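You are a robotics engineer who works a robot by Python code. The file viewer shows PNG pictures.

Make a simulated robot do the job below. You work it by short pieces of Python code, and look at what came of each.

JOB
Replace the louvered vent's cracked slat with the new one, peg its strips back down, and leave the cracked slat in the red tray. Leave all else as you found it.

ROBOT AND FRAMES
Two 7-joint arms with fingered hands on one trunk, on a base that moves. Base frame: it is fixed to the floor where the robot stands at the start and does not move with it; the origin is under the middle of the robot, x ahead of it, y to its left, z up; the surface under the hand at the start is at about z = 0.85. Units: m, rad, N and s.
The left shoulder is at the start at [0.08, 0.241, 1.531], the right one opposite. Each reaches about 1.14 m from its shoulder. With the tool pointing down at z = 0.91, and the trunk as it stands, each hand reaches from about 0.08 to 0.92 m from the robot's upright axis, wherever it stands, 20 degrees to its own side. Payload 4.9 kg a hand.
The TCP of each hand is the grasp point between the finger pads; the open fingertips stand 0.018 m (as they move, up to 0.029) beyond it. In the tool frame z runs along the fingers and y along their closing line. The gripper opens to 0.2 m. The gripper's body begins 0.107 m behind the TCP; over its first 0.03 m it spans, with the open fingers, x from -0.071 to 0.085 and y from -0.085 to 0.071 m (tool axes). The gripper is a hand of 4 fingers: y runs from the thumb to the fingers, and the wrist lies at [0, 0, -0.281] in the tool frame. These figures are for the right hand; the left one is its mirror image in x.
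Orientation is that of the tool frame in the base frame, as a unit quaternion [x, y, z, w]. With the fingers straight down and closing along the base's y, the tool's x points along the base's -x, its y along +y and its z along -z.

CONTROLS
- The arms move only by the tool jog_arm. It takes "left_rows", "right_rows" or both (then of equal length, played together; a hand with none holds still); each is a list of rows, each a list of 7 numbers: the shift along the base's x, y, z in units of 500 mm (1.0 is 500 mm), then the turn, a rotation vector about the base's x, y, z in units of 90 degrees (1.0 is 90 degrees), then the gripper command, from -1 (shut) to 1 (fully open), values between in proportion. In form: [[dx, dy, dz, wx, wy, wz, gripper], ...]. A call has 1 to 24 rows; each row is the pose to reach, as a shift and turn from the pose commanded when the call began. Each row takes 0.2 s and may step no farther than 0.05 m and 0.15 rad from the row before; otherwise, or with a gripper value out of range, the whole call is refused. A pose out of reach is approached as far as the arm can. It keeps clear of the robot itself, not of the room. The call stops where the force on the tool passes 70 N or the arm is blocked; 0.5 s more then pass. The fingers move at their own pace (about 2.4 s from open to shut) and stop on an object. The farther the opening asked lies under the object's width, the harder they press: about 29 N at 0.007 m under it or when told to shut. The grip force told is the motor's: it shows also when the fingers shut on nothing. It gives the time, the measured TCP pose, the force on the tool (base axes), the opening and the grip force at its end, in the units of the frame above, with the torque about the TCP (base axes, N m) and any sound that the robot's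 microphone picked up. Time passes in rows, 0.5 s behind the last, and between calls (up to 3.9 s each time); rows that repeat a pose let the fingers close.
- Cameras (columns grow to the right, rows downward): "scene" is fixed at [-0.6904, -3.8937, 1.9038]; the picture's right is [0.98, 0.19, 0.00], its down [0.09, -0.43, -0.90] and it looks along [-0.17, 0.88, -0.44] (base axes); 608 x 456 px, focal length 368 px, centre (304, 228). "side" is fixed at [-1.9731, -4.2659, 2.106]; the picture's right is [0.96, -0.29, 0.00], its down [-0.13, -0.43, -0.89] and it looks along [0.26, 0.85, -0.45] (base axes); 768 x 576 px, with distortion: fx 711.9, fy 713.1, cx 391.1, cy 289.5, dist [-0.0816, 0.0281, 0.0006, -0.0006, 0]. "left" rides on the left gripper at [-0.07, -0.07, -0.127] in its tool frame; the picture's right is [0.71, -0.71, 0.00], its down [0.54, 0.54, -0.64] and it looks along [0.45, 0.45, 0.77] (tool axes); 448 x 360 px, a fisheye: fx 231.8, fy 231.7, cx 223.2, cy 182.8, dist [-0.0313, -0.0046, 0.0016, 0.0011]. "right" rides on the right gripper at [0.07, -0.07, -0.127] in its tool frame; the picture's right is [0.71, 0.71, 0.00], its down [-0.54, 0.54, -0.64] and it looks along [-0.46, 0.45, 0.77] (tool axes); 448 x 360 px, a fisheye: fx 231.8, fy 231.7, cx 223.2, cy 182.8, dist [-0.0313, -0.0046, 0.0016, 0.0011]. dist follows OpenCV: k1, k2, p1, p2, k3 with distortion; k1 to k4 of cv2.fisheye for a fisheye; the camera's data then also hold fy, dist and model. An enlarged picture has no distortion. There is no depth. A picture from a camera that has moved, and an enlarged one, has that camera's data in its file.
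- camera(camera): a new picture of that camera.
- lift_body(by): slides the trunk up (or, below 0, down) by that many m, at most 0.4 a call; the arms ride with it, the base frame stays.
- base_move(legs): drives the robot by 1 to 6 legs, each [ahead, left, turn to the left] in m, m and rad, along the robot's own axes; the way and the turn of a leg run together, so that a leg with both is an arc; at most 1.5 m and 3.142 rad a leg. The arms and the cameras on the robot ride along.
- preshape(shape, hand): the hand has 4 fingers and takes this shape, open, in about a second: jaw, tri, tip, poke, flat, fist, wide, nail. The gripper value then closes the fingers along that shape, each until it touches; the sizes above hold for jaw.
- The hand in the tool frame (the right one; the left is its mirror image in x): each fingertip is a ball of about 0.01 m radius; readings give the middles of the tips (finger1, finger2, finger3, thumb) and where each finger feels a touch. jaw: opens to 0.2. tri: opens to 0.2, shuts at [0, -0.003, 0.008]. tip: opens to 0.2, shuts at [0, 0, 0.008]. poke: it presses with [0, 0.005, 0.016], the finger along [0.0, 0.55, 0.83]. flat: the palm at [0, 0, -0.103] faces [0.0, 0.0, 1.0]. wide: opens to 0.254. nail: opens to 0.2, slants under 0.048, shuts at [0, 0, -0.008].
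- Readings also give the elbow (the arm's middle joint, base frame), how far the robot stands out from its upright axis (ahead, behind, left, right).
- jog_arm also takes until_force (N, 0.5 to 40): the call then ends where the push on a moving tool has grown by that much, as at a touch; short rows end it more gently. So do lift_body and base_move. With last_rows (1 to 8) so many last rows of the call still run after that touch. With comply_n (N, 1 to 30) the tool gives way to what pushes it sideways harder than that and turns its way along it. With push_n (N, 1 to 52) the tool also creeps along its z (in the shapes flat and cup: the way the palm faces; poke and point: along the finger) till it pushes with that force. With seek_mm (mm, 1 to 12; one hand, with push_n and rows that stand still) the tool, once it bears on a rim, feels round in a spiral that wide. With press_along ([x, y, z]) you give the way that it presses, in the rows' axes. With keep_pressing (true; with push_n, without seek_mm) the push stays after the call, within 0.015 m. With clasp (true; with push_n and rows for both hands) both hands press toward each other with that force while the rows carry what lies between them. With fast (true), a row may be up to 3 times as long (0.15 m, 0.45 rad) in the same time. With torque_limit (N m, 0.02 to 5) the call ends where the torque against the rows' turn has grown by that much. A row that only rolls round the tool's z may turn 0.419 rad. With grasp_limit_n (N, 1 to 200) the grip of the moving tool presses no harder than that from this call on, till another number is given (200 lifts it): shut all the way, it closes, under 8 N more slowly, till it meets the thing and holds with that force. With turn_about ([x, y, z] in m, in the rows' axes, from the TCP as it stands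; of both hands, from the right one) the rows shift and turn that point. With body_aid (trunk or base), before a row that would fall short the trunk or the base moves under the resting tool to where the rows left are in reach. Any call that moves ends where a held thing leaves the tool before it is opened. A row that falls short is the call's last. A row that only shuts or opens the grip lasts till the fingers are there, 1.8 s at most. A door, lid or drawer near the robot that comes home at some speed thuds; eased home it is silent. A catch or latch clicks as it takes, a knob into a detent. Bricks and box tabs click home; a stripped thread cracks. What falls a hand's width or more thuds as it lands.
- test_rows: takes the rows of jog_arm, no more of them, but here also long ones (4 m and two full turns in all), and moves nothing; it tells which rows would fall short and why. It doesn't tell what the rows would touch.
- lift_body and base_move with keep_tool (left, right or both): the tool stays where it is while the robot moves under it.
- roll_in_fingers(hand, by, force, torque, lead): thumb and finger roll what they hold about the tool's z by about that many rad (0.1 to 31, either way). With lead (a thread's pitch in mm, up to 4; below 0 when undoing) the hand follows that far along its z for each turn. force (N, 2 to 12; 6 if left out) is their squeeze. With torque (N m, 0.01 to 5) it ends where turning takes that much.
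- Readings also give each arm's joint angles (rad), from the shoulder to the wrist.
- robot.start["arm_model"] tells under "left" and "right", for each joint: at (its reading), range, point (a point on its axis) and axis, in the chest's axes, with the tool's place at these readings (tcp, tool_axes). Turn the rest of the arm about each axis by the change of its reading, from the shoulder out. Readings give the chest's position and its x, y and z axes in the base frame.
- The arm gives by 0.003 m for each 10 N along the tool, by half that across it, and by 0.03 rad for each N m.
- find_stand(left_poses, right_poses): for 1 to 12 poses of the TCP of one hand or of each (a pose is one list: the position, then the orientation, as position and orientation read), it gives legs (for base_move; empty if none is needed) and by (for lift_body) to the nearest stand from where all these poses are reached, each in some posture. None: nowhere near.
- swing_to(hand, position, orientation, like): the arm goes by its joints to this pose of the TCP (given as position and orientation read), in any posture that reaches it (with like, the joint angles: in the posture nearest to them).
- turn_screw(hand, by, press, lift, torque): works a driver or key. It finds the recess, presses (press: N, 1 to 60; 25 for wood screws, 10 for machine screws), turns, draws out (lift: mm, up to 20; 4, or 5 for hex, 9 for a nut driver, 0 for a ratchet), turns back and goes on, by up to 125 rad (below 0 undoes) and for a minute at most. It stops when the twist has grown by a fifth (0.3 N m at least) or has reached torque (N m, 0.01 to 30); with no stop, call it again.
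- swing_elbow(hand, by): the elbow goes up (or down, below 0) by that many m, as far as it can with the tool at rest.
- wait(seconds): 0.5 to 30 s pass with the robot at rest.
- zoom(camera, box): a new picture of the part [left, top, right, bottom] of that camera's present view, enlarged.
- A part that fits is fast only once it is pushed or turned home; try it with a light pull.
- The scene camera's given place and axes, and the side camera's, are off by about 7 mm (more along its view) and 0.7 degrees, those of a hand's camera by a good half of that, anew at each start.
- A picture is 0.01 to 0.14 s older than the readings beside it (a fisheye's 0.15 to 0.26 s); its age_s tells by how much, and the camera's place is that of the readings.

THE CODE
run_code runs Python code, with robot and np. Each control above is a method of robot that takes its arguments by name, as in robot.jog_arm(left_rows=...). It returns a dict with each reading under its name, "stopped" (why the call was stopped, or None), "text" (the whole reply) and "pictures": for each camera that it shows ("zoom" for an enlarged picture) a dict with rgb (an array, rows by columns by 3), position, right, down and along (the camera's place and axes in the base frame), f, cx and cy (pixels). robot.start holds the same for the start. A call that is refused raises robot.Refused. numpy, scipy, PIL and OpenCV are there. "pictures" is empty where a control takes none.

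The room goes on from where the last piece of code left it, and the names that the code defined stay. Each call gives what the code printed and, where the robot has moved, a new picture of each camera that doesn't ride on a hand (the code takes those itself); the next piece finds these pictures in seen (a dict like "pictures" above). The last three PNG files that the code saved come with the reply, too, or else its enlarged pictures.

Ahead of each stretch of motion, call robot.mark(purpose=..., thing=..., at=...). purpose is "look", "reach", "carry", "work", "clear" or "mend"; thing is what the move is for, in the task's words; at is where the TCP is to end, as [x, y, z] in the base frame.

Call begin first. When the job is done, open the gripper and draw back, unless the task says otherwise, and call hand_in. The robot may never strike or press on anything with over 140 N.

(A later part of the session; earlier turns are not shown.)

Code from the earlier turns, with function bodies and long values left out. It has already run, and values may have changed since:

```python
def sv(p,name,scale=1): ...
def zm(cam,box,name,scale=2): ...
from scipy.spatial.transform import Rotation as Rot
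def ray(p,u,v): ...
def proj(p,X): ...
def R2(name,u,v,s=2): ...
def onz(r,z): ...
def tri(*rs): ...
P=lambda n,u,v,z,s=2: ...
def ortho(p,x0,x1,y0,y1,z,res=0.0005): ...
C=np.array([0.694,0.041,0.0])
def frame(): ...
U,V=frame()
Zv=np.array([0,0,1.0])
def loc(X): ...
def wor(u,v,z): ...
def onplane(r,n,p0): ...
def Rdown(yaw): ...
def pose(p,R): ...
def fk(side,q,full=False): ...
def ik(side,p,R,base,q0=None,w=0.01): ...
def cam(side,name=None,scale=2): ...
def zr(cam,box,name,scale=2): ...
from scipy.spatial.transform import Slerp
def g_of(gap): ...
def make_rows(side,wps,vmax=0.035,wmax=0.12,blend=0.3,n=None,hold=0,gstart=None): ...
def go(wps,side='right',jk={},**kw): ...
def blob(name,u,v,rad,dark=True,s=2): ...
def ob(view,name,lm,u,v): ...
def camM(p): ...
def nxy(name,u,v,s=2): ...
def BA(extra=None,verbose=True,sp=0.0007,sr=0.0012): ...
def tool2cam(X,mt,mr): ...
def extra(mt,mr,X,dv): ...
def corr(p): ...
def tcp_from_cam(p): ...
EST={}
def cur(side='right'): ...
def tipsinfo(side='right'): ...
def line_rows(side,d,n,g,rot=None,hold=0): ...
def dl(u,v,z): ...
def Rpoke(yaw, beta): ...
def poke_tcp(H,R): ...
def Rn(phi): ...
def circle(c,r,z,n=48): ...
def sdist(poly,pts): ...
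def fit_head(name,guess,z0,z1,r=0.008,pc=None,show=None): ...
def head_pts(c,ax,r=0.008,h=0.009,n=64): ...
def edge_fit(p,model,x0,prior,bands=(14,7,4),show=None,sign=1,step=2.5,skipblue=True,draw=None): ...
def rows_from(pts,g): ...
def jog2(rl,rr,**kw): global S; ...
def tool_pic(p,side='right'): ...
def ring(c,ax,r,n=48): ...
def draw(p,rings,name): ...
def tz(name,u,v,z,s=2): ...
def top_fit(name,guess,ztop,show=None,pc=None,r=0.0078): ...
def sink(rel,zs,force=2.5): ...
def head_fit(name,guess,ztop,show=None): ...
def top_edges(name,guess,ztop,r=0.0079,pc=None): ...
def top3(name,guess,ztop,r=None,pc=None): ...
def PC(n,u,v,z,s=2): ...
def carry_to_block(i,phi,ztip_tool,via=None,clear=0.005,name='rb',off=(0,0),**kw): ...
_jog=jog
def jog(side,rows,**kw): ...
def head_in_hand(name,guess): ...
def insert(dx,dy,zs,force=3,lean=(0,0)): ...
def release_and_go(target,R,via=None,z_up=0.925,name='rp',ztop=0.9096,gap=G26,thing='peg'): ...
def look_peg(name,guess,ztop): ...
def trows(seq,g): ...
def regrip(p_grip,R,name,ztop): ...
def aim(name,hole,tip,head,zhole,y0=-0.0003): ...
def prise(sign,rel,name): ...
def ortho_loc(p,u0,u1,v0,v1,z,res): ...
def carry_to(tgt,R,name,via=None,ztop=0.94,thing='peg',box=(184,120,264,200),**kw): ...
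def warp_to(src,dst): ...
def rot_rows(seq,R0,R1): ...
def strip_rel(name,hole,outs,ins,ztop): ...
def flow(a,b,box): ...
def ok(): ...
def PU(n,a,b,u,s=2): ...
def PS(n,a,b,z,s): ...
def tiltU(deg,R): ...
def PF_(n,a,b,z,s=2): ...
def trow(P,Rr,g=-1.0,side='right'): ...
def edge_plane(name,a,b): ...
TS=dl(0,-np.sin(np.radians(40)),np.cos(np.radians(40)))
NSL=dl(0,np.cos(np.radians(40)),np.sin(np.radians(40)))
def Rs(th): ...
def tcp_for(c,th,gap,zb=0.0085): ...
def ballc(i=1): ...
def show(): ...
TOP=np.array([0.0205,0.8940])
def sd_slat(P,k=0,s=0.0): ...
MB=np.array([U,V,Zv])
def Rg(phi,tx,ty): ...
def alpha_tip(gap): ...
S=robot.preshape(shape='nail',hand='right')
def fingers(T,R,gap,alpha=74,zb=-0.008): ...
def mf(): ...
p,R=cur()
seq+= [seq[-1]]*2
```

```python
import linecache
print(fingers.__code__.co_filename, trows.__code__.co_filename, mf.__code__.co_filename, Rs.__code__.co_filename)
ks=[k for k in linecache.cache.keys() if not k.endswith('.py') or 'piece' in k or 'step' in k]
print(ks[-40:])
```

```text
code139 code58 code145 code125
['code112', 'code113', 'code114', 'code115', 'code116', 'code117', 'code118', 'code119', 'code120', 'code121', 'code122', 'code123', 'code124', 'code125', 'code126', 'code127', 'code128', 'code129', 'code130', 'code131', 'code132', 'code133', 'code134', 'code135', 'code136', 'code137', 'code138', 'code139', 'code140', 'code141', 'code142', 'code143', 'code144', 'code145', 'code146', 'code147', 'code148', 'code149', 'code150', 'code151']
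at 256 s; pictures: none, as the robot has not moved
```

View /workdir/runs/start0/s86.png

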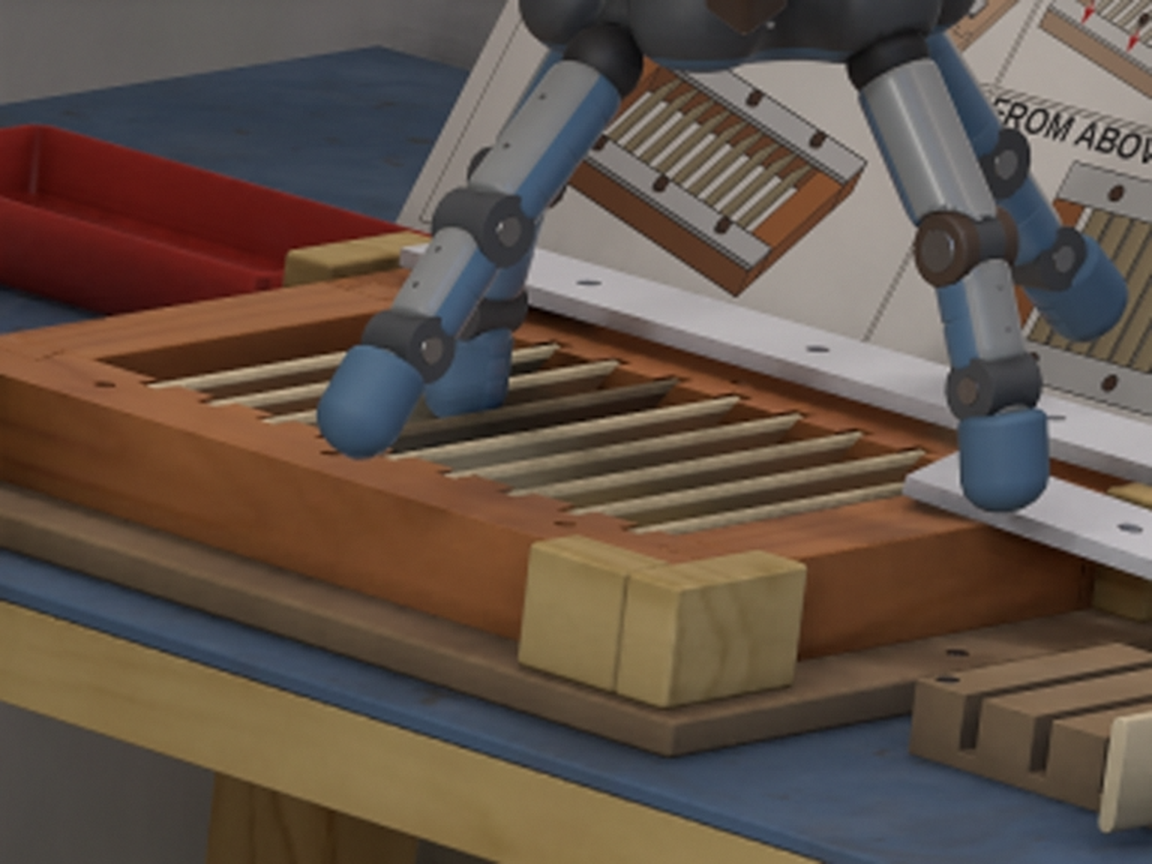

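View /workdir/runs/start0/r86.png

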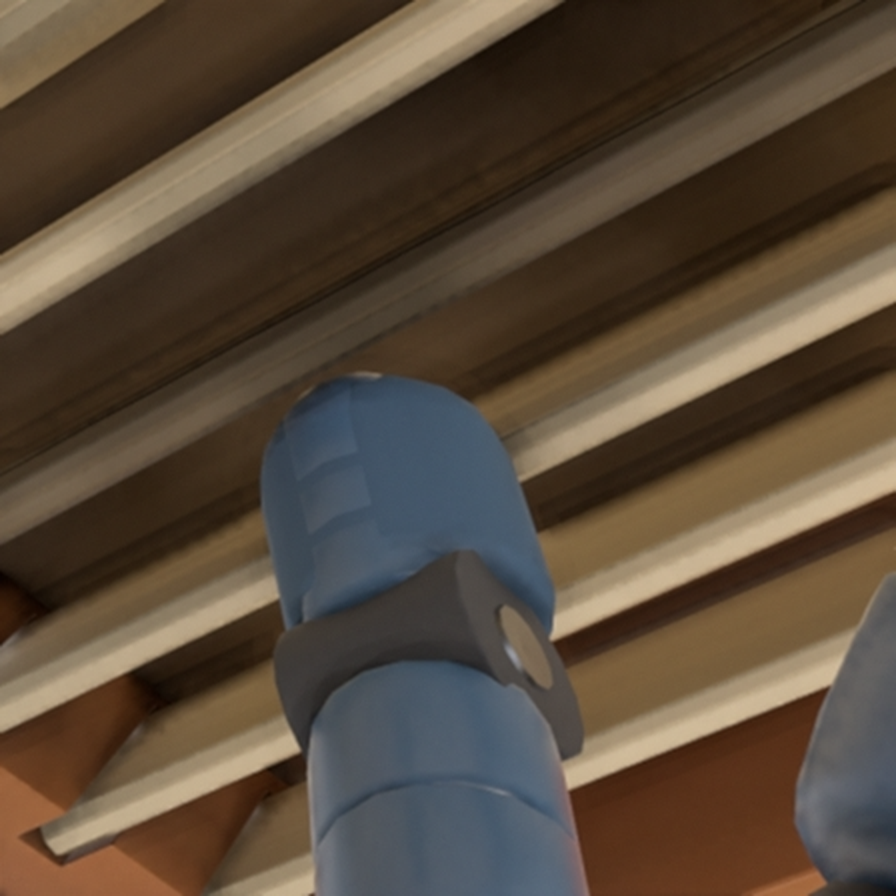

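View /workdir/runs/start0/r94.png

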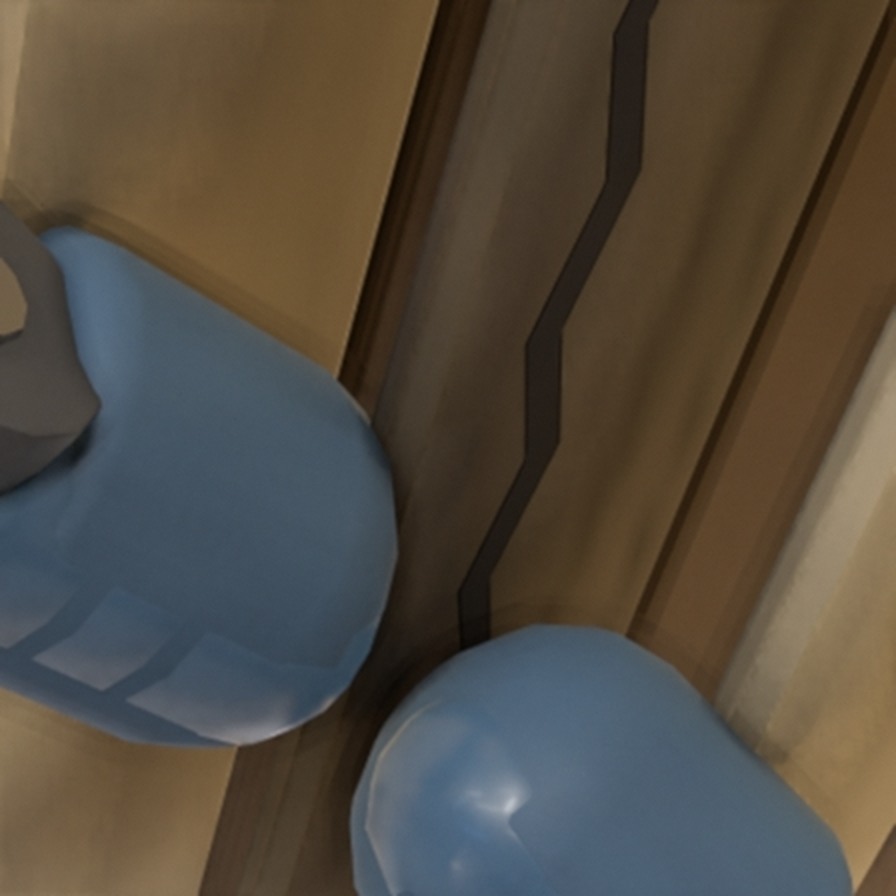

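View /workdir/runs/start0/s11.png

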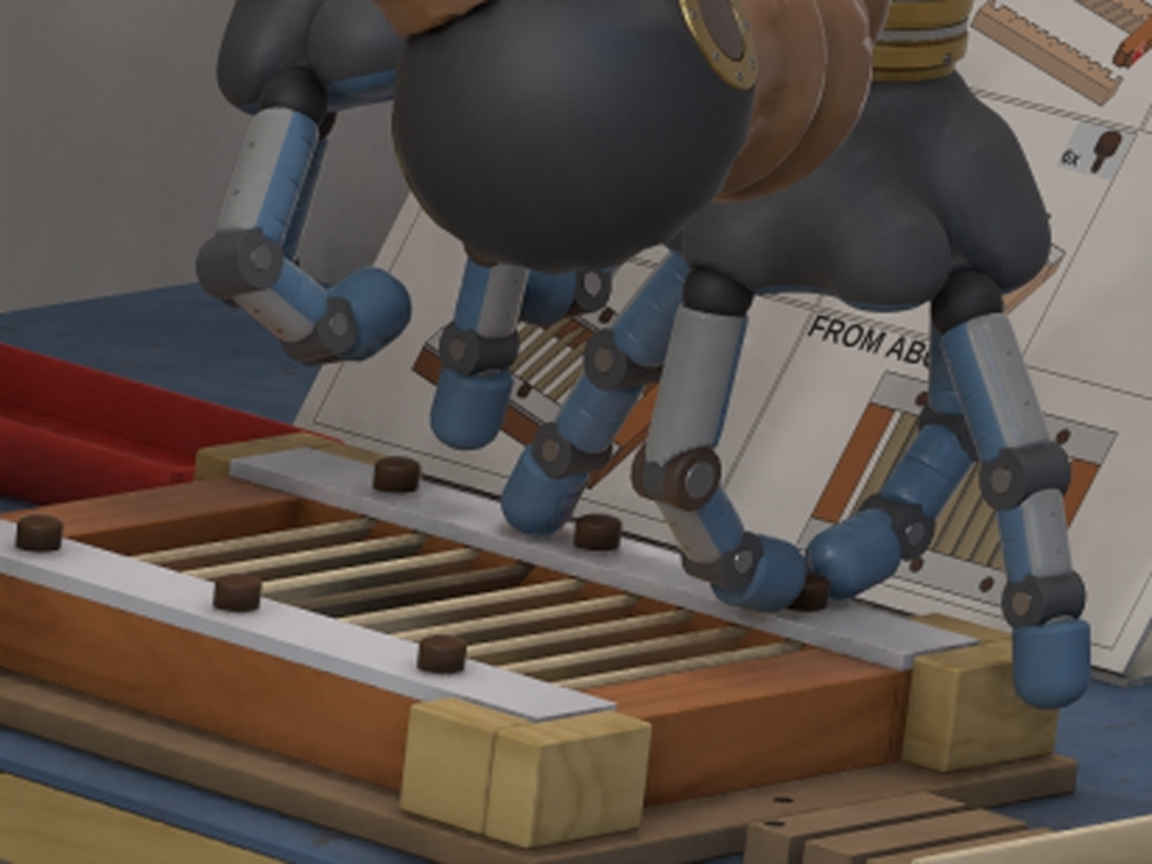

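View /workdir/runs/start0/sh1.png

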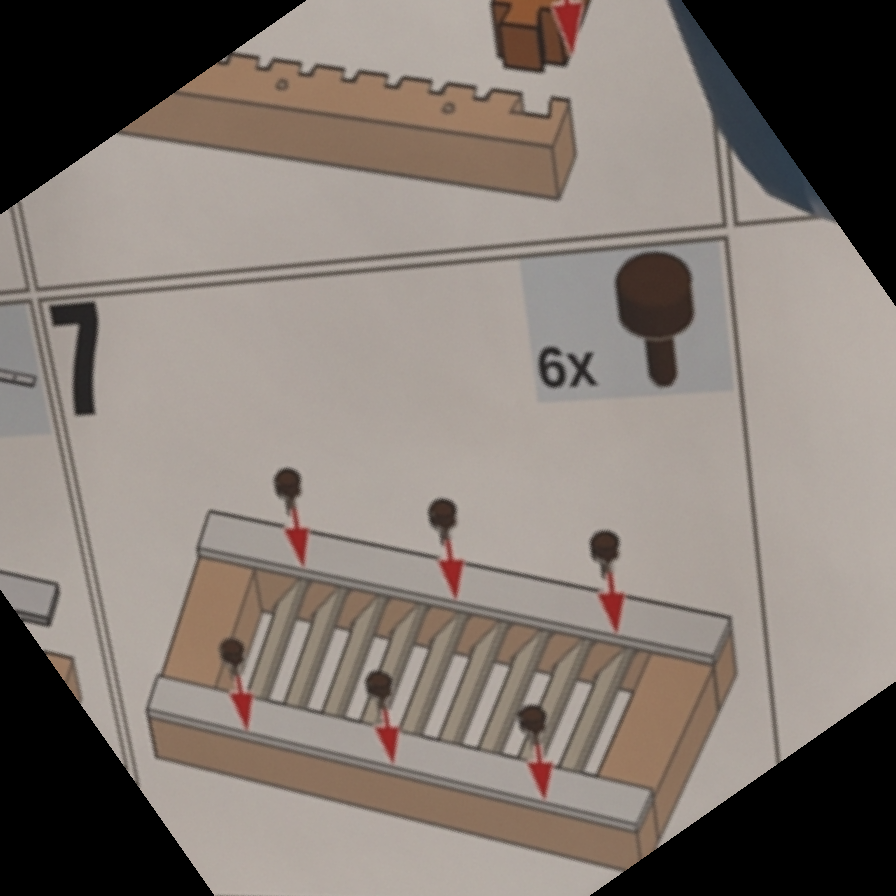

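```python
print(S['text'])
r=zm('side',[520,70,640,160],'b1')
r=zm('scene',[480,90,570,158],'b2')
cam('left','b3')
```

```text
t: 255.8
left_position: [0.4748, 0.4557, 1.009]
left_orientation: [-0.114, 0.979, -0.168, 0.019]
left_ft_force: [0.4, 0.2, -0.3]
left_mean force: [0.55, -0.14, -0.54]
left_ft_torque: [-0.02, -0.04, 0.0]
left_finger_gap: 0.0001
left_finger_force: 0.0
left_shape: poke
left_fingertips: [[-0.0344, -0.0003, -0.0381], [0.0, 0.0342, -0.0374], [0.0334, 0.0, -0.0393], [-0.0004, 0.0006, 0.0075]]
left_joint angles: [-0.834, 0.981, 1.995, 2.238, -0.853, -1.99, 0.021]
left_elbow: [0.5022, 0.1352, 1.2681]
right_position: [0.6931, 0.0595, 0.895]
right_orientation: [-0.114, 0.993, 0.021, -0.006]
right_ft_force: [-0.2, -0.3, 0.7]
right_mean force: [0.21, 0.8, 0.71]
right_ft_torque: [0.0, -0.02, 0.06]
right_finger_gap: 0.0
right_finger_force: 4.6
right_shape: nail
right_fingertips: [[0.1239, 0.0, 0.0019], [0.0001, 0.0079, -0.0091], [-0.1241, 0.0003, 0.0024], [-0.0002, -0.0071, -0.009]]
right_joint angles: [0.89, 1.004, -2.033, 1.909, 0.89, -1.353, -0.309]
right_elbow: [0.6302, -0.351, 1.2786]
right joints allow a turn about the tool's z of: [4.887, -3.142]
trunk travel left (down, up): [-0.55, 0.29]
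robot x, y, heading: [0.1646, 0.0429, 0.275]
stands out: [0.648, 0.3, 0.46, 0.581]
chest position: [0.1728, 0.0409, 1.5321]
chest axes: [[0.9622, 0.2722, -0.0038], [-0.2722, 0.9622, 0.0009], [0.0039, 0.0002, 1.0]]
stopped in row 7 (right hand): the held thing left the tool; the commanded pose is now the measured one
at 256 s; pictures: b1.png, b2.png, b3.png
```

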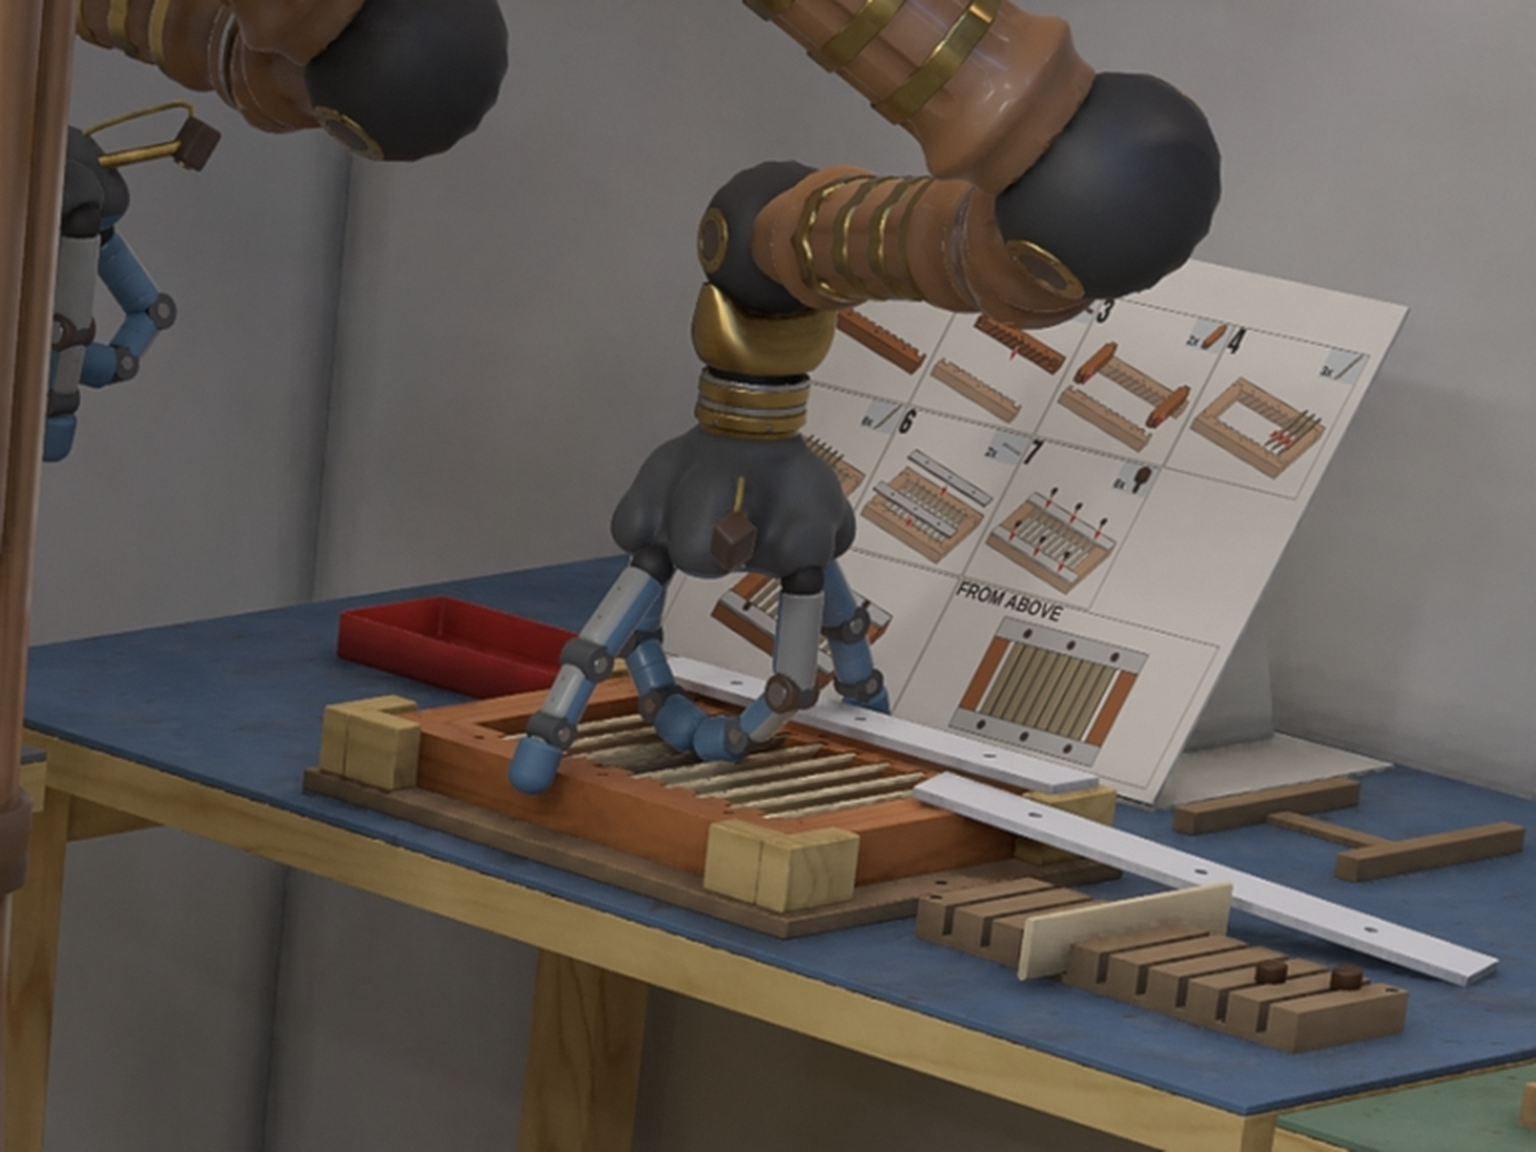

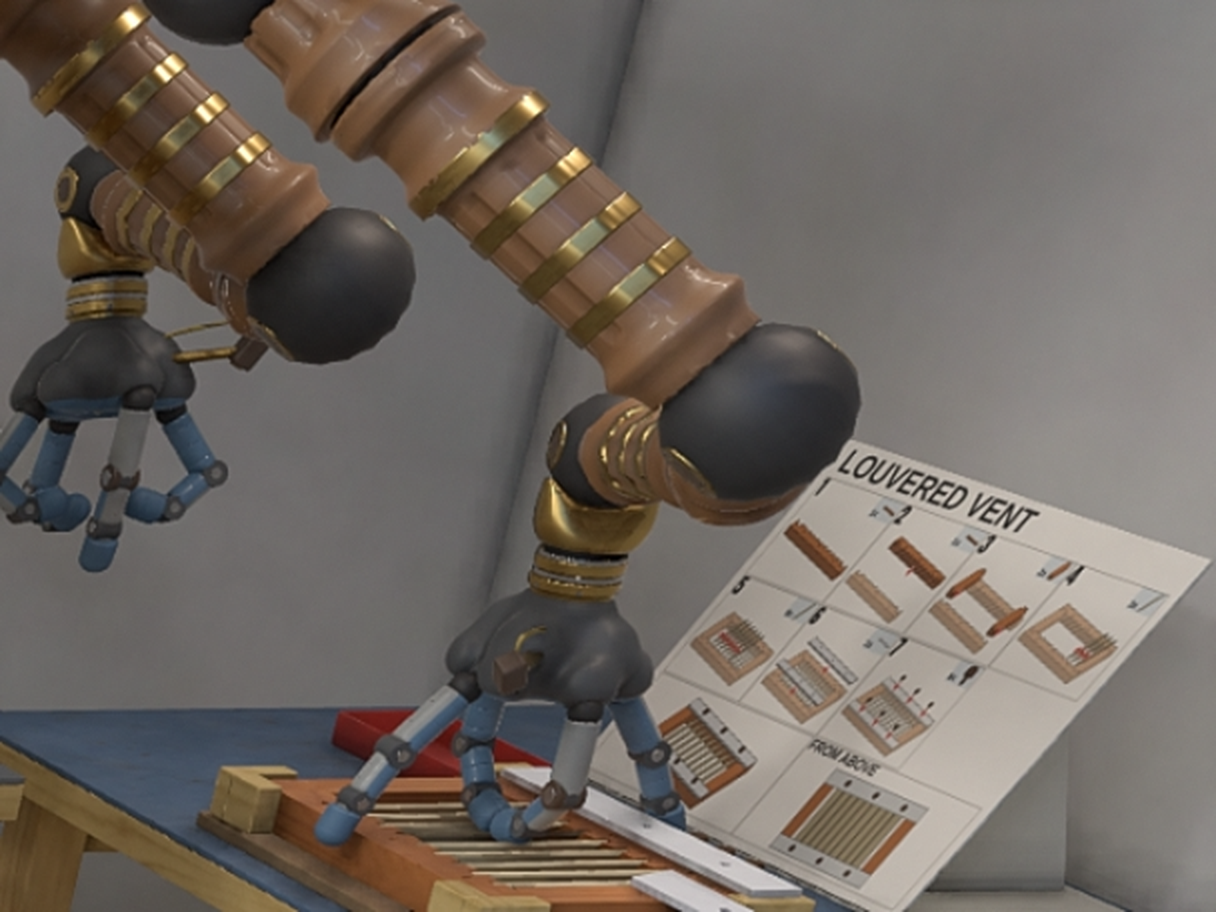

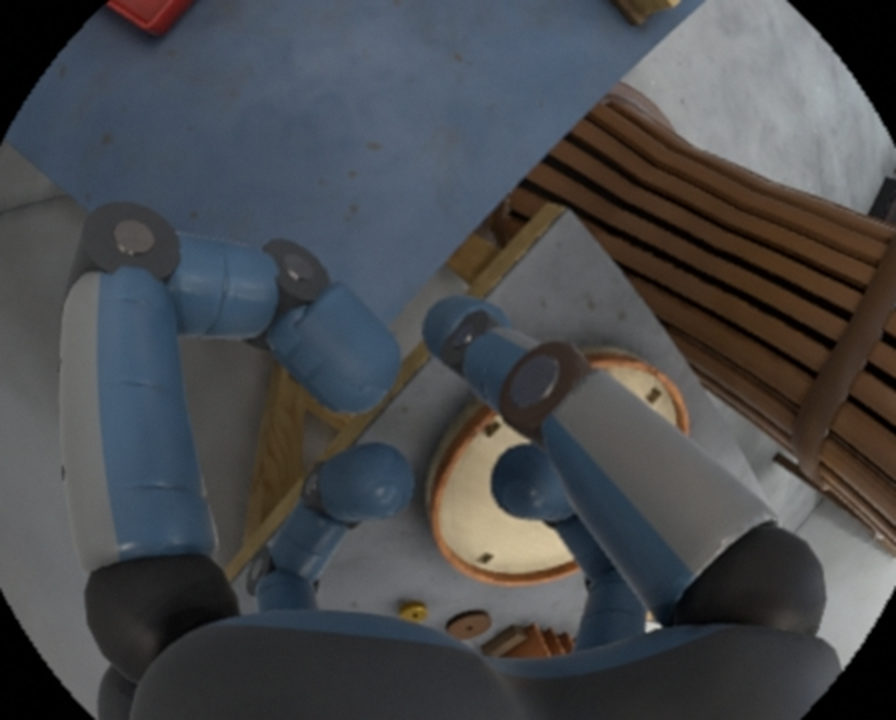

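View /workdir/runs/start0/s4.png

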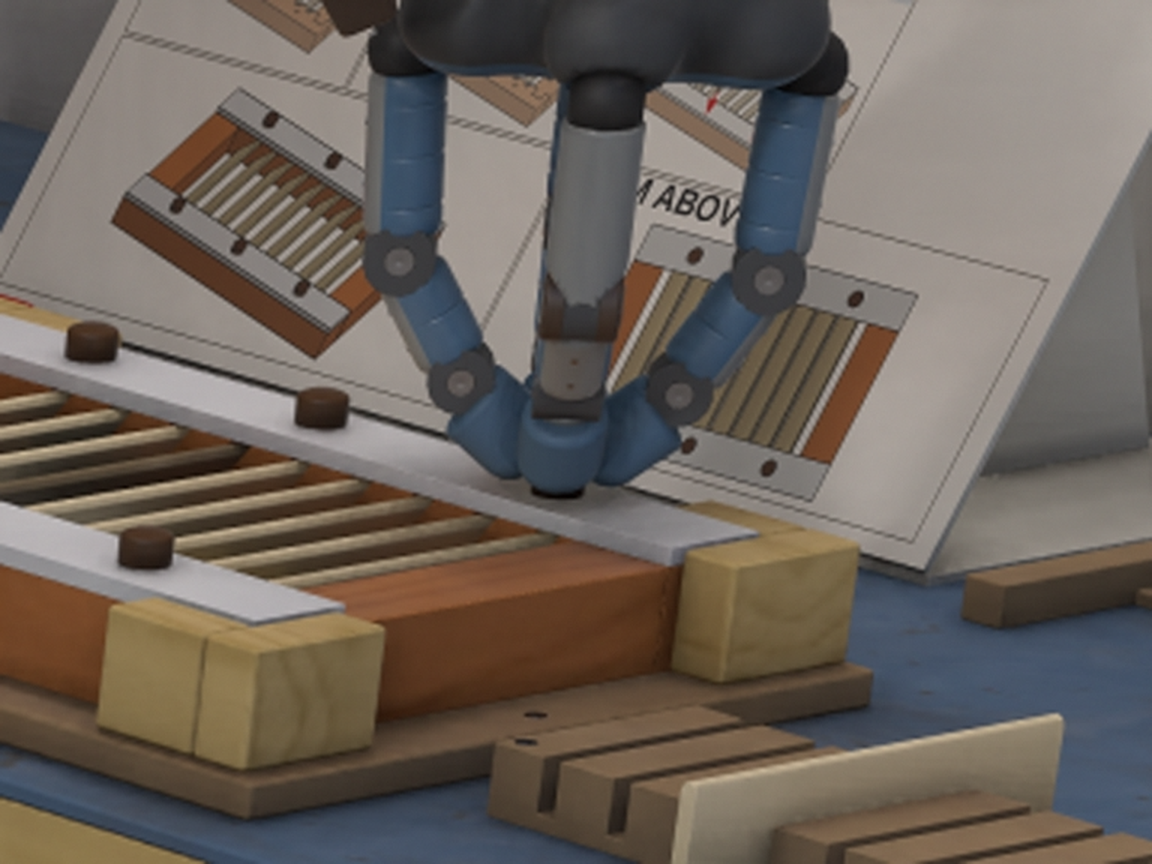

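View /workdir/runs/start0/s3.png

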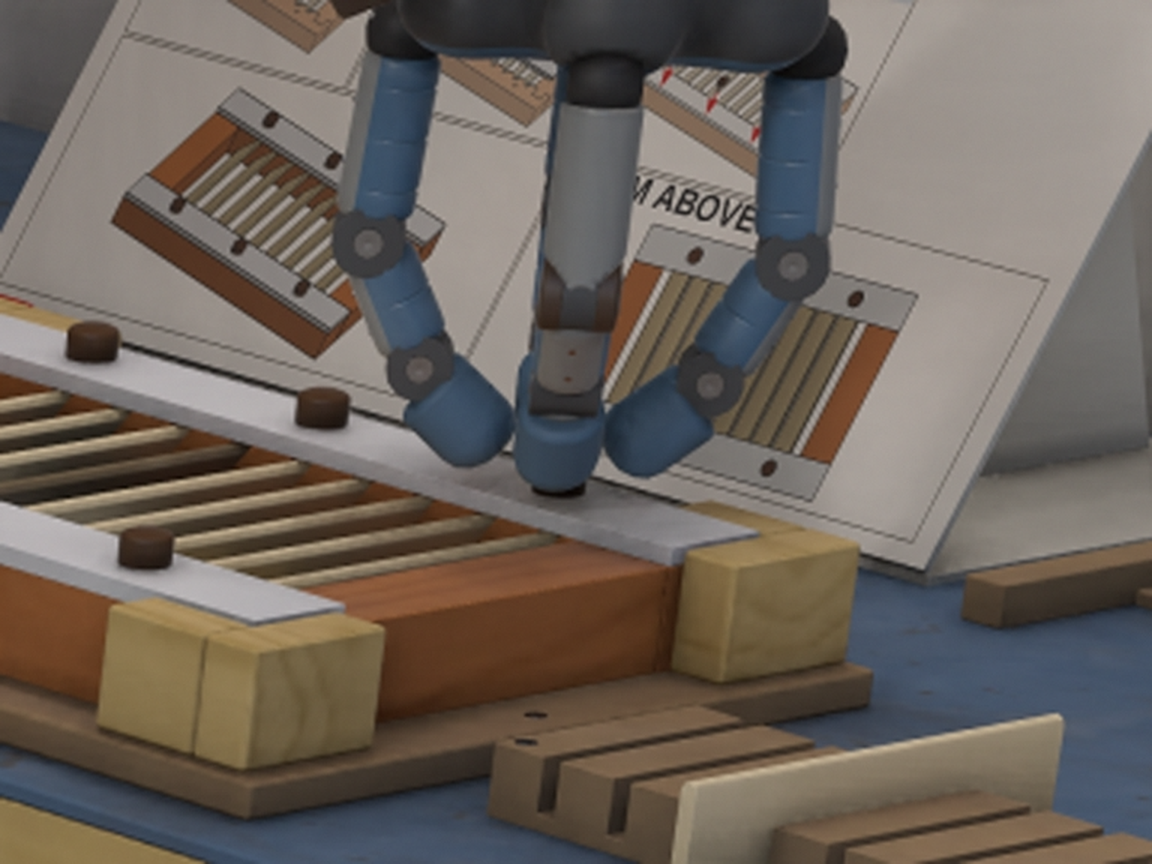

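View /workdir/runs/start0/s73.png

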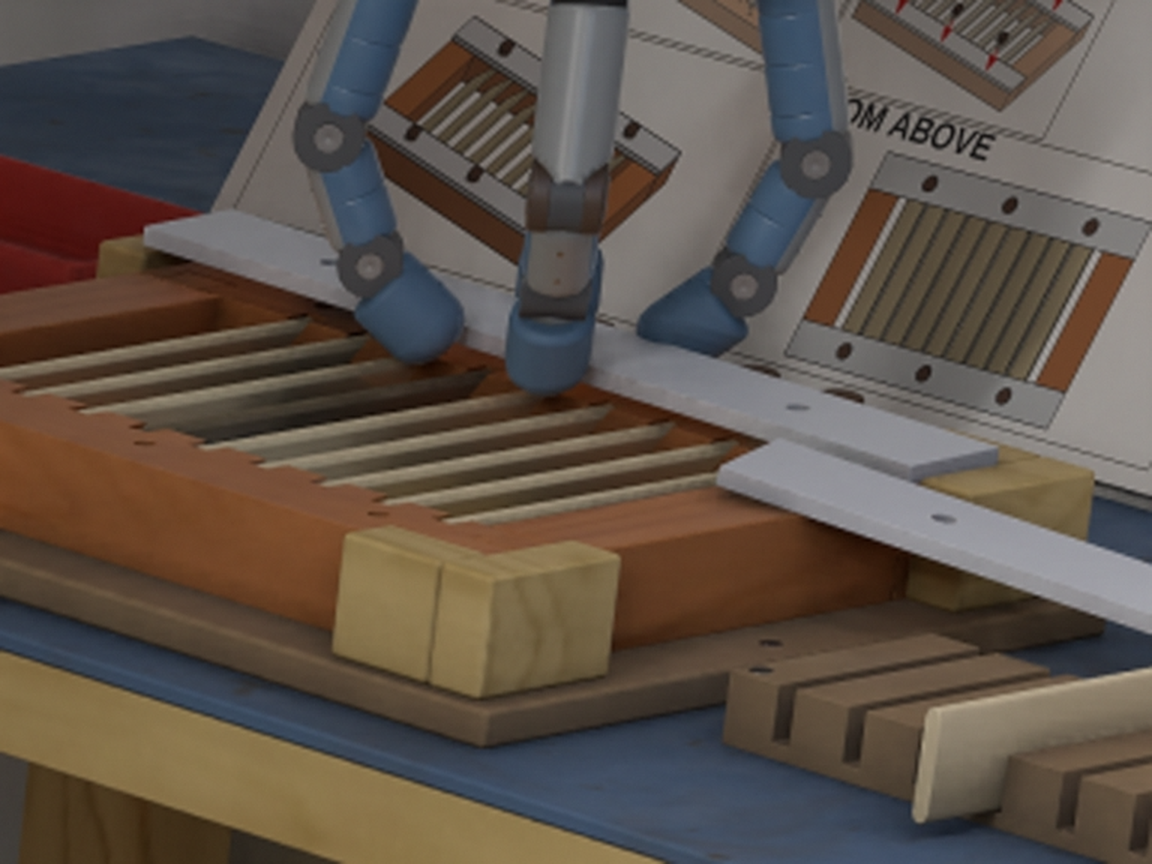

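View /workdir/runs/start0/r4_a.png

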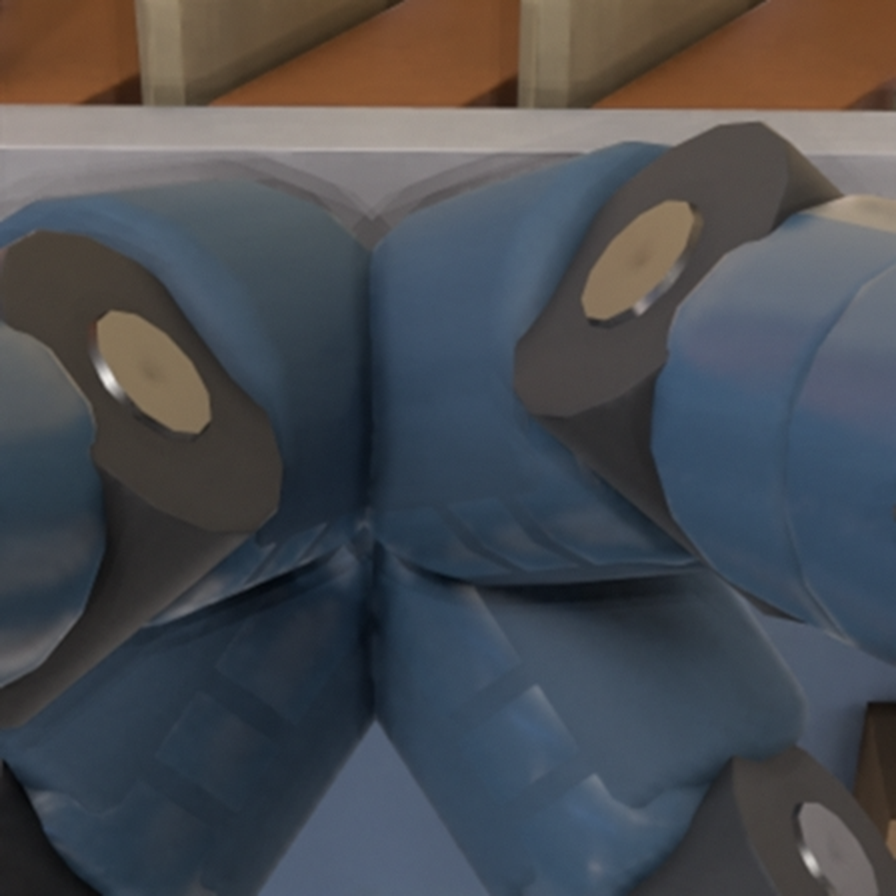

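```python
from scipy.optimize import least_squares
from functools import lru_cache
FL=np.array([0.066,0.043,0.0245]); FB=(0.059,-0.1125)
@lru_cache(None)
def fik(r,z):
    def pts(q):
        an=np.array([q[0],q[0]+q[1],q[0]+1.55*q[1]]); P=[np.array(FB)]
        for l,a in zip(FL,an): P.append(P[-1]+l*np.array([-np.sin(a),np.cos(a)]))
        return np.array(P),an
    s=least_squares(lambda q:(pts(q)[0][-1]-[r,z])*100,[-0.3,0.6],bounds=([-1.5,0],[1.5,2]))
    P,an=pts(s.x); P[-1]=[r,z]; return P,an
def hand_pts(side,T,R,shape,gap,idle=(0.146,-0.013)):
    """spheres (name,centre local,radius)"""
    r=gap/2+0.01; zt=0.008
    if shape=='nail': zt=np.interp(gap,[0.048,0.1],[-0.008,0.008])
    tips={'f2':((0,1),r,zt),'th':((0,-1),r,zt)}
    for nm,d in (('x+',(1,0)),('x-',(-1,0))): tips[nm]=(d,r,0.008) if shape=='jaw' else (d,)+idle
    if shape=='poke': tips={'f2':((0,1),0.034,-0.038),'x+':((1,0),0.034,-0.038),'x-':((-1,0),0.034,-0.038),'th':((0,-1),-0.0006,0.0075)}
    out=[]
    for nm,(d,rr,zz) in tips.items():
        P,an=fik(round(rr,4),round(zz,4))
        for j in range(3):
            for f in np.linspace(0,1,(6,5,4)[j])[1:]:
                q=P[j]*(1-f)+P[j+1]*f; out.append((nm+str(j),[d[0]*q[0],d[1]*q[0],q[1]],0.010 if j==2 else 0.012))
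    for a in np.linspace(0,2*np.pi,9)[:-1]: out.append(('body',[0.045*np.cos(a),0.045*np.sin(a),-0.145],0.037))
    for zz in (-0.19,-0.23,-0.281): out.append(('wrist',[0,0,zz],0.05))
    out.append(('cam',[0.07 if side=='right' else -0.07,-0.07,-0.135],0.022))
    X=np.array([o[1] for o in out]); W=np.array(T)+R.apply(X)
    return [o[0] for o in out],(W-C)@MB.T+[0,0,C[2]],np.array([o[2] for o in out])
BOX={'table':([-0.15,-0.57,0.8],[0.6,0.8,0.85]),'plate':([-0.14,-0.2,0.85],[0.135,0.2,0.8625]),
 'nstile':([-0.103,-0.161,0.86],[-0.067,0.168,0.8965]),'fstile':([0.062,-0.161,0.86],[0.098,0.168,0.8965]),
 'rrail':([-0.1,-0.161,0.86],[0.1,-0.126,0.8965]),'lrail':([-0.1,0.132,0.86],[0.1,0.168,0.8965]),
 'fstrip':([0.076,-0.176,0.8995],[0.112,0.153,0.9035]),'ramp':([0.005,-0.2,0.895],[0.06,-0.12,0.905]),
 'cbNL':([-0.125,0.12,0.86],[-0.065,0.186,0.8995]),'cbNR':([-0.125,-0.184,0.86],[-0.065,-0.12,0.8995]),
 'cbFL':([0.06,0.12,0.86],[0.119,0.186,0.8995]),'cbFR':([0.06,-0.184,0.86],[0.119,-0.12,0.8995]),
 'block':([0.155,-0.045,0.85],[0.19,0.175,0.885]),'tray':([0.101,0.237,0.85],[0.185,0.437,0.88])}
def clear_env(h,skip=(),slats=range(-4,5),top=3):
    nm,X,r=h; res=[]
    keep=np.array([n not in skip for n in nm])
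    for k,(lo,hi) in BOX.items():
        d=np.linalg.norm(np.maximum(np.maximum(np.array(lo)-X,X-np.array(hi)),0),axis=1)-r; d[~keep]=9; i=d.argmin(); res.append((round(d[i]*1e3,1),nm[i],k))
    for k in slats:
        d=np.hypot(np.maximum(sd_slat(X,k),0),np.maximum(np.abs(X[:,0]+0.0025)-0.072,0))-r; d[~keep]=9; i=d.argmin(); res.append((round(d[i]*1e3,1),nm[i],'slat%d'%k))
    d=((0.247-X[:,0])*np.cos(0.45)+(X[:,2]-0.85)*np.sin(0.45))-r; i=d.argmin(); res.append((round(d[i]*1e3,1),nm[i],'sheet'))
    return sorted(res)[:top]
def clear_hands(a,b,skip=()):
    D=np.linalg.norm(a[1][:,None]-b[1][None],axis=2)-a[2][:,None]-b[2][None]
    for sa,sb in skip: D[np.ix_([n==sa for n in a[0]],[n==sb for n in b[0]])]=9
    i,j=np.unravel_index(D.argmin(),D.shape); return round(D[i,j]*1e3,1),a[0][i],b[0][j]
def SP(a,n,u=-0.0025): return wor(u,TOP[0],TOP[1])+TS*a+NSL*n   # slat coordinates -> base
def AN(X): d=np.array(X)-SP(0,0); return np.array([d@U,d@TS,d@NSL])*1e3
RA=tiltU(36,Rot.from_rotvec(V*np.radians(14))*Rn(-90)); AT=np.array([-0.146,0,-0.013])
print('A tip dir',loc(C+RA.apply(AT))-[0,0,C[2]], 'z axis',MB@RA.apply([0,0,1]))
TA=lambda a,n,u=-0.0025:SP(a,n,u)-RA.apply(AT)
RB={}; 
for phi,bt in ((0,[-0.146,0,-0.013]),(-180,[0.146,0,-0.013])):
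    Rb=tiltU(12,Rn(phi)); bt=np.array(bt); Tb=SP(-0.002,0.0115)-Rb.apply(bt); RB[phi]=(Rb,bt,Tb)
    hb=hand_pts('left',Tb,Rb,'nail',0.014); ha=hand_pts('right',TA(-0.004,-0.0115),RA,'nail',0.014)
    print(phi,'TB',loc(Tb),clear_env(hb,top=4),clear_hands(ha,hb,[('x-2','x-2'),('x-2','x+2')]))
    print(robot.test_rows(left_rows=make_rows('left',[(Tb+Zv*0.04,Rb,-0.86),(Tb,Rb,-0.86)],vmax=0.045,wmax=0.14,n=24))['text'][:300])
print('TA',loc(TA(-0.004,-0.0115)),clear_env(ha,top=6))
print(np.degrees(fik(0.146,-0.013)[1]),np.degrees(fik(0.012,-0.008)[1]),np.degrees(fik(0.014,0.008)[1]))
```

```text
A tip dir [ 0.1448  0.0133 -0.0184] z axis [-0.2419  0.5703 -0.785 ]
0 TB [-0.0025  0.1761  0.9175] [(np.float64(1.5), 'x-2', 'slat0'), (np.float64(5.2), 'x-2', 'slat1'), (np.float64(19.5), 'th2', 'lrail'), (np.float64(21.6), 'x-2', 'slat-1')] (np.float64(9.0), 'x-1', 'x-2')
every row is in reach
left fingertips at the last pose, as now bent (base frame): [[0.662, 0.171, 0.946], [0.687, 0.211, 0.953], [0.647, 0.236, 0.961], [0.652, 0.213, 0.908]]
-180 TB [-0.0025  0.1761  0.9175] [(np.float64(1.5), 'x+2', 'slat0'), (np.float64(5.2), 'x+2', 'slat1'), (np.float64(19.5), 'f22', 'lrail'), (np.float64(21.6), 'x+2', 'slat-1')] (np.float64(9.0), 'x-1', 'x+2')
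every row is in reach
left fingertips at the last pose, as now bent (base frame): [[0.647, 0.236, 0.96], [0.621, 0.196, 0.953], [0.661, 0.171, 0.947], [0.652, 0.213, 0.908]]
TA [-0.1473  0.0009  0.9019] [(np.float64(-3.8), 'x-2', 'slat0'), (np.float64(-1.4), 'x-2', 'slat-1'), (np.float64(11.0), 'x-2', 'plate'), (np.float64(18.3), 'x-1', 'slat-2'), (np.float64(19.2), 'x-2', 'slat1'), (np.float64(20.5), 'th0', 'nstile')]
[-48.9684 -36.0928 -29.0112] [-5.3055 44.0675 71.2226] [ 5.5262 30.2584 43.8612]
at 256 s; pictures: scene, side
```

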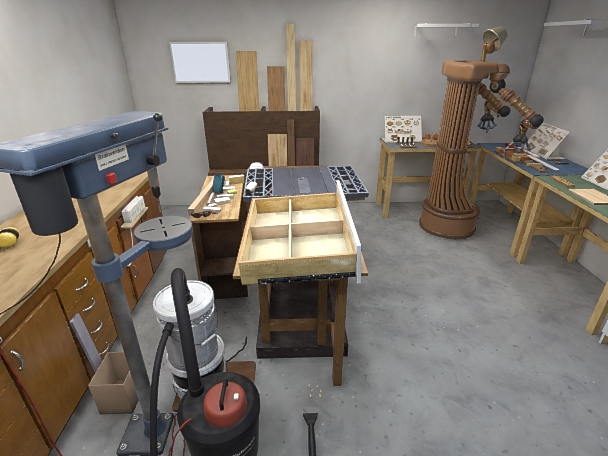

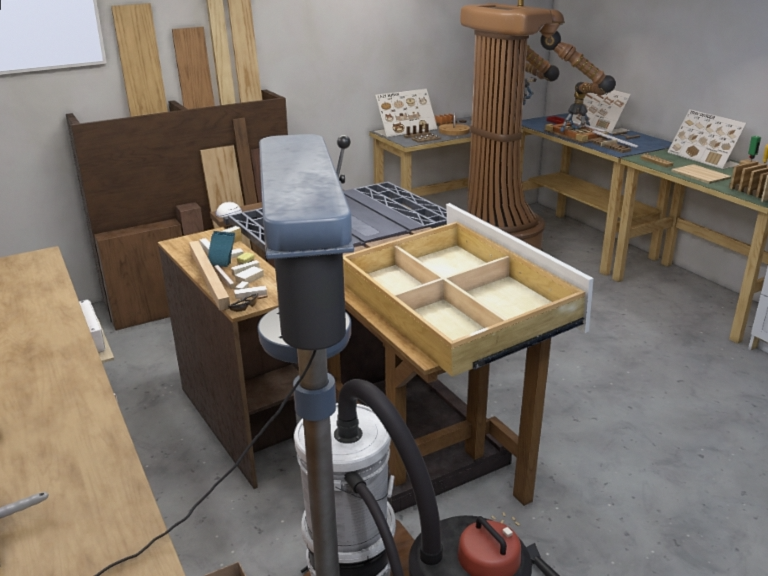

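```python
am=robot.start['arm_model']; print(type(am['left']), am['left'])
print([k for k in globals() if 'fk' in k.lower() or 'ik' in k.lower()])
```

```text
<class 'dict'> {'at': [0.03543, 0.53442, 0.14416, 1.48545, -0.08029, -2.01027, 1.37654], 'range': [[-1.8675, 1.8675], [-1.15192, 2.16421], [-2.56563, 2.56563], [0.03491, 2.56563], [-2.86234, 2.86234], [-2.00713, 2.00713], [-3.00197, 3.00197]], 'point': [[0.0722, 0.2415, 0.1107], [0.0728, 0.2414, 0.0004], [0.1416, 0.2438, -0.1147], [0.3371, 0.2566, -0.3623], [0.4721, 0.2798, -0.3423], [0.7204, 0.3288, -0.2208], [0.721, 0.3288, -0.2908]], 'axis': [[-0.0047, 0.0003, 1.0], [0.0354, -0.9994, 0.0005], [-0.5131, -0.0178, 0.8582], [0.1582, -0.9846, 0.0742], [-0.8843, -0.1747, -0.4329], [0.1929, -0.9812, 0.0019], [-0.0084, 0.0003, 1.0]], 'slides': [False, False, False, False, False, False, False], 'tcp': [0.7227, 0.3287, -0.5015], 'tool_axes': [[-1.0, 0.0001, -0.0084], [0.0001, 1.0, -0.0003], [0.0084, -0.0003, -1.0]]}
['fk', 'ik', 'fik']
at 256 s; pictures: none, as the robot has not moved
```

```python
BASE=(0.1646,0.0429,0.275,1.5321)
def armpts(side,q):
    a,b,pts=fk(side,q,True); Rb=Rot.from_euler('z',BASE[2]).as_matrix()
    f=lambda p:loc(Rb@(p+[0.007,0,0])+[BASE[0],BASE[1],BASE[3]])
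    return [f(p) for p in pts]+[f(a)]
print('check',np.round(armpts('left',S['left_joint angles'])[3],3),loc(S['left_elbow']))
qr,e1,e2=ik('right',TA(-0.004,-0.0115),RA,BASE,S['right_joint angles']); P=armpts('right',qr); print('right',qr.round(2),e1,e2,'elbow',P[3].round(3),'wrist',P[5].round(3))
for phi in (0,-180):
    Rb,bt,Tb=RB[phi]
    for q0 in (S['left_joint angles'],[0.035,0.534,0.145,1.485,-0.08,-2.011,1.377],[-0.3,0.7,1.0,1.6,-0.5,-1.7,0.5],[-0.9,1.0,2.0,1.9,-0.9,-1.4,0.3]):
        q,e1,e2=ik('left',Tb,Rb,BASE,q0); P=armpts('left',q); print(phi,q.round(2),round(e1,4),round(e2,3),'elbow',P[3].round(3),'wrist',P[5].round(3))
print('shoulders',armpts('left',q)[1].round(3),armpts('right',qr)[1].round(3),'right now',np.round(armpts('right',S['right_joint angles'])[3],3))
```

```text
check [-0.164  0.136  1.271] [-0.1657  0.1349  1.2681]
right [ 1.45  0.97 -2.28  1.99  1.37 -1.04 -0.98] 3.297746109360425e-06 0.0001960348480607175 elbow [-0.333 -0.458  1.257] wrist [-0.079 -0.159  1.122]
0 [-1.65  0.76  1.72  1.76 -0.96 -1.57 -0.21] 0.0 0.0 elbow [-0.413  0.061  1.205] wrist [-0.002  0.118  1.192]
0 [-0.3   0.15 -0.3   1.76 -0.15 -2.01  0.48] 0.0 0.0 elbow [-0.347  0.329  1.096] wrist [-0.002  0.118  1.192]
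0 [-0.98  0.16  0.48  1.76 -0.28 -1.98  0.36] 0.0 0.0 elbow [-0.367  0.292  1.097] wrist [-0.002  0.118  1.192]
0 [-1.6   0.92  1.83  1.76 -1.08 -1.42 -0.3 ] 0.0 0.0 elbow [-0.4    0.017  1.254] wrist [-0.002  0.118  1.192]
-180 [-1.5   1.16  2.01  1.76 -1.26 -1.17  2.73] 0.0 0.001 elbow [-0.363 -0.029  1.337] wrist [-0.003  0.118  1.192]
-180 [-1.66  0.65  1.63  1.76 -0.87 -1.66  3.  ] 0.0 0.0 elbow [-0.416  0.095  1.176] wrist [-0.002  0.118  1.192]
-180 [-1.59  0.95  1.86  1.76 -1.11 -1.39  2.82] 0.0 0.0 elbow [-0.397  0.01   1.264] wrist [-0.003  0.118  1.192]
-180 [-1.44  1.26  2.1   1.76 -1.34 -1.05  2.69] 0.0 0.0 elbow [-0.338 -0.041  1.378] wrist [-0.003  0.118  1.192]
shoulders [-0.447  0.366  1.532] [-0.424 -0.115  1.533] right now [-0.151 -0.365  1.278]
at 256 s; pictures: none, as the robot has not moved
```

```python
for phi in (0,-180):
    Rb,bt,Tb=RB[phi]
    for q0 in ([0.9,1.0,-2.0,1.9,0.9,-1.35,0.5],[0.4,0.5,-1.2,1.8,0.4,-1.7,0.5],[0.9,1.0,-2.0,1.9,0.9,-1.35,-2.5]):
        q,e1,e2=ik('left',Tb+Zv*0.05,Rb,BASE,q0); P=armpts('left',q); print(phi,q.round(2),round(e1,4),round(e2,3),'elbow',P[3].round(3),'wrist',P[5].round(3))
for nm,p,R in (('pick-90',wor(0,-0.005,0.898),Rn(-90)),('pick+90',wor(0,-0.005,0.898),Rn(90)),('tray0',wor(0.143,0.337,0.87),Rn(0)),('tray180',wor(0.143,0.337,0.87),Rn(180))):
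    q,e1,e2=ik('left',p,R,BASE,[0.5,0.6,-1.4,1.8,0.5,-1.6,0.5]); P=armpts('left',q); print(nm,q.round(2),round(e1,4),round(e2,3),'elbow',P[3].round(3))
print(loc(S['left_position']), MB@Rot.from_quat(S['left_orientation']).as_matrix())
```

```text
0 [ 0.5   0.9  -1.74  1.84  0.84 -1.81  1.33] 0.0 0.0 elbow [-0.129  0.513  1.252] wrist [-0.002  0.118  1.242]
0 [ 0.53  0.62 -1.52  1.84  0.55 -2.01  1.09] 0.0 0.0 elbow [-0.202  0.475  1.172] wrist [-0.002  0.118  1.242]
0 [ 0.09  1.71 -2.57  2.17  0.53 -0.95 -3.  ] 0.0173 0.916 elbow [-0.001  0.406  1.562] wrist [-0.126  0.188  1.232]
-180 [ 0.33  1.35 -2.07  1.84  1.2  -1.38 -1.55] 0.0 0.0 elbow [-0.033  0.493  1.416] wrist [-0.003  0.118  1.242]
-180 [ 0.47  1.03 -1.83  1.84  0.96 -1.7  -1.72] 0.0 0.0 elbow [-0.097  0.518  1.297] wrist [-0.003  0.118  1.242]
-180 [ 0.49  0.94 -1.77  1.84  0.87 -1.78 -1.78] 0.0 0.0 elbow [-0.12   0.515  1.264] wrist [-0.003  0.118  1.242]
pick-90 [-0.04  0.43 -0.97  1.52  0.36 -1.77  2.56] 0.0 0.0 elbow [-0.237  0.333  1.137]
pick+90 [ 0.15  0.76 -1.53  1.52  0.76 -1.57 -0.26] 0.0 0.0 elbow [-0.134  0.386  1.211]
tray0 [ 0.71  0.59 -1.29  1.43  0.57 -1.61  0.5 ] 0.0 0.0 elbow [-0.231  0.516  1.169]
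tray180 [ 0.72  1.02 -1.83  1.43  1.03 -1.28 -2.32] 0.0 0.0 elbow [-0.149  0.597  1.289]
[-0.1203  0.4534  1.009 ] [[-1.     -0.0049  0.0005]
 [-0.0048  0.9428 -0.3333]
 [ 0.0011 -0.3333 -0.9428]]
at 256 s; pictures: none, as the robot has not moved
```

```python
def row_poses(side,rows):
    p0,R0=cur(side); return [(p0+np.array(r[:3])*0.5,Rot.from_rotvec(np.array(r[3:6])*np.pi/2)*R0,(r[6]+1)*0.1) for r in rows]
def check(side,rows,shape,other=None,skip=(),start=0):
    worst=[]
    for i,(p,R,g) in enumerate(row_poses(side,rows)):
        if i<start: continue
        h=hand_pts(side,p,R,shape,g); e=clear_env(h,skip,top=1)[0]
        worst.append((float(e[0]),i,e[1],e[2]))
        if other is not None: c=clear_hands(h,other); worst.append((float(c[0]),i,c[1],'hand '+c[2]))
    print('  least clearance',sorted(worst)[:4])
p,R=cur(); G14=g_of(0.014)
Rm=Slerp([0,1],Rot.concatenate([R,RA]))(0.5)
tgt=TA(0.034,-0.009)
rows=make_rows('right',[(p+dl(0,-0.003,0.026),R,G14),(wor(-0.065,-0.008,0.945),Rm,G14),(tgt,RA,G14)],vmax=0.03,wmax=0.11,hold=2)
print(len(rows),loc(tgt)); check('right',rows,'nail',start=1)
t=robot.test_rows(right_rows=rows); print(t['text'][:200])
```

```text
10 [-0.1473 -0.0216  0.9326]
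  least clearance [(10.4, 7, 'x-2', 'slat-1'), (10.4, 8, 'x-2', 'slat-1'), (10.4, 9, 'x-2', 'slat-1'), (13.9, 6, 'x-2', 'slat-1')]
every row is in reach
right fingertips at the last pose, as now bent (base frame): [[0.442, -0.056, 0.955], [0.558, -0.011, 0.944], [0.669, 0.033, 0.907], [0.561, -0.024, 0.935]]
at 256 s; pictures: scene, side
```

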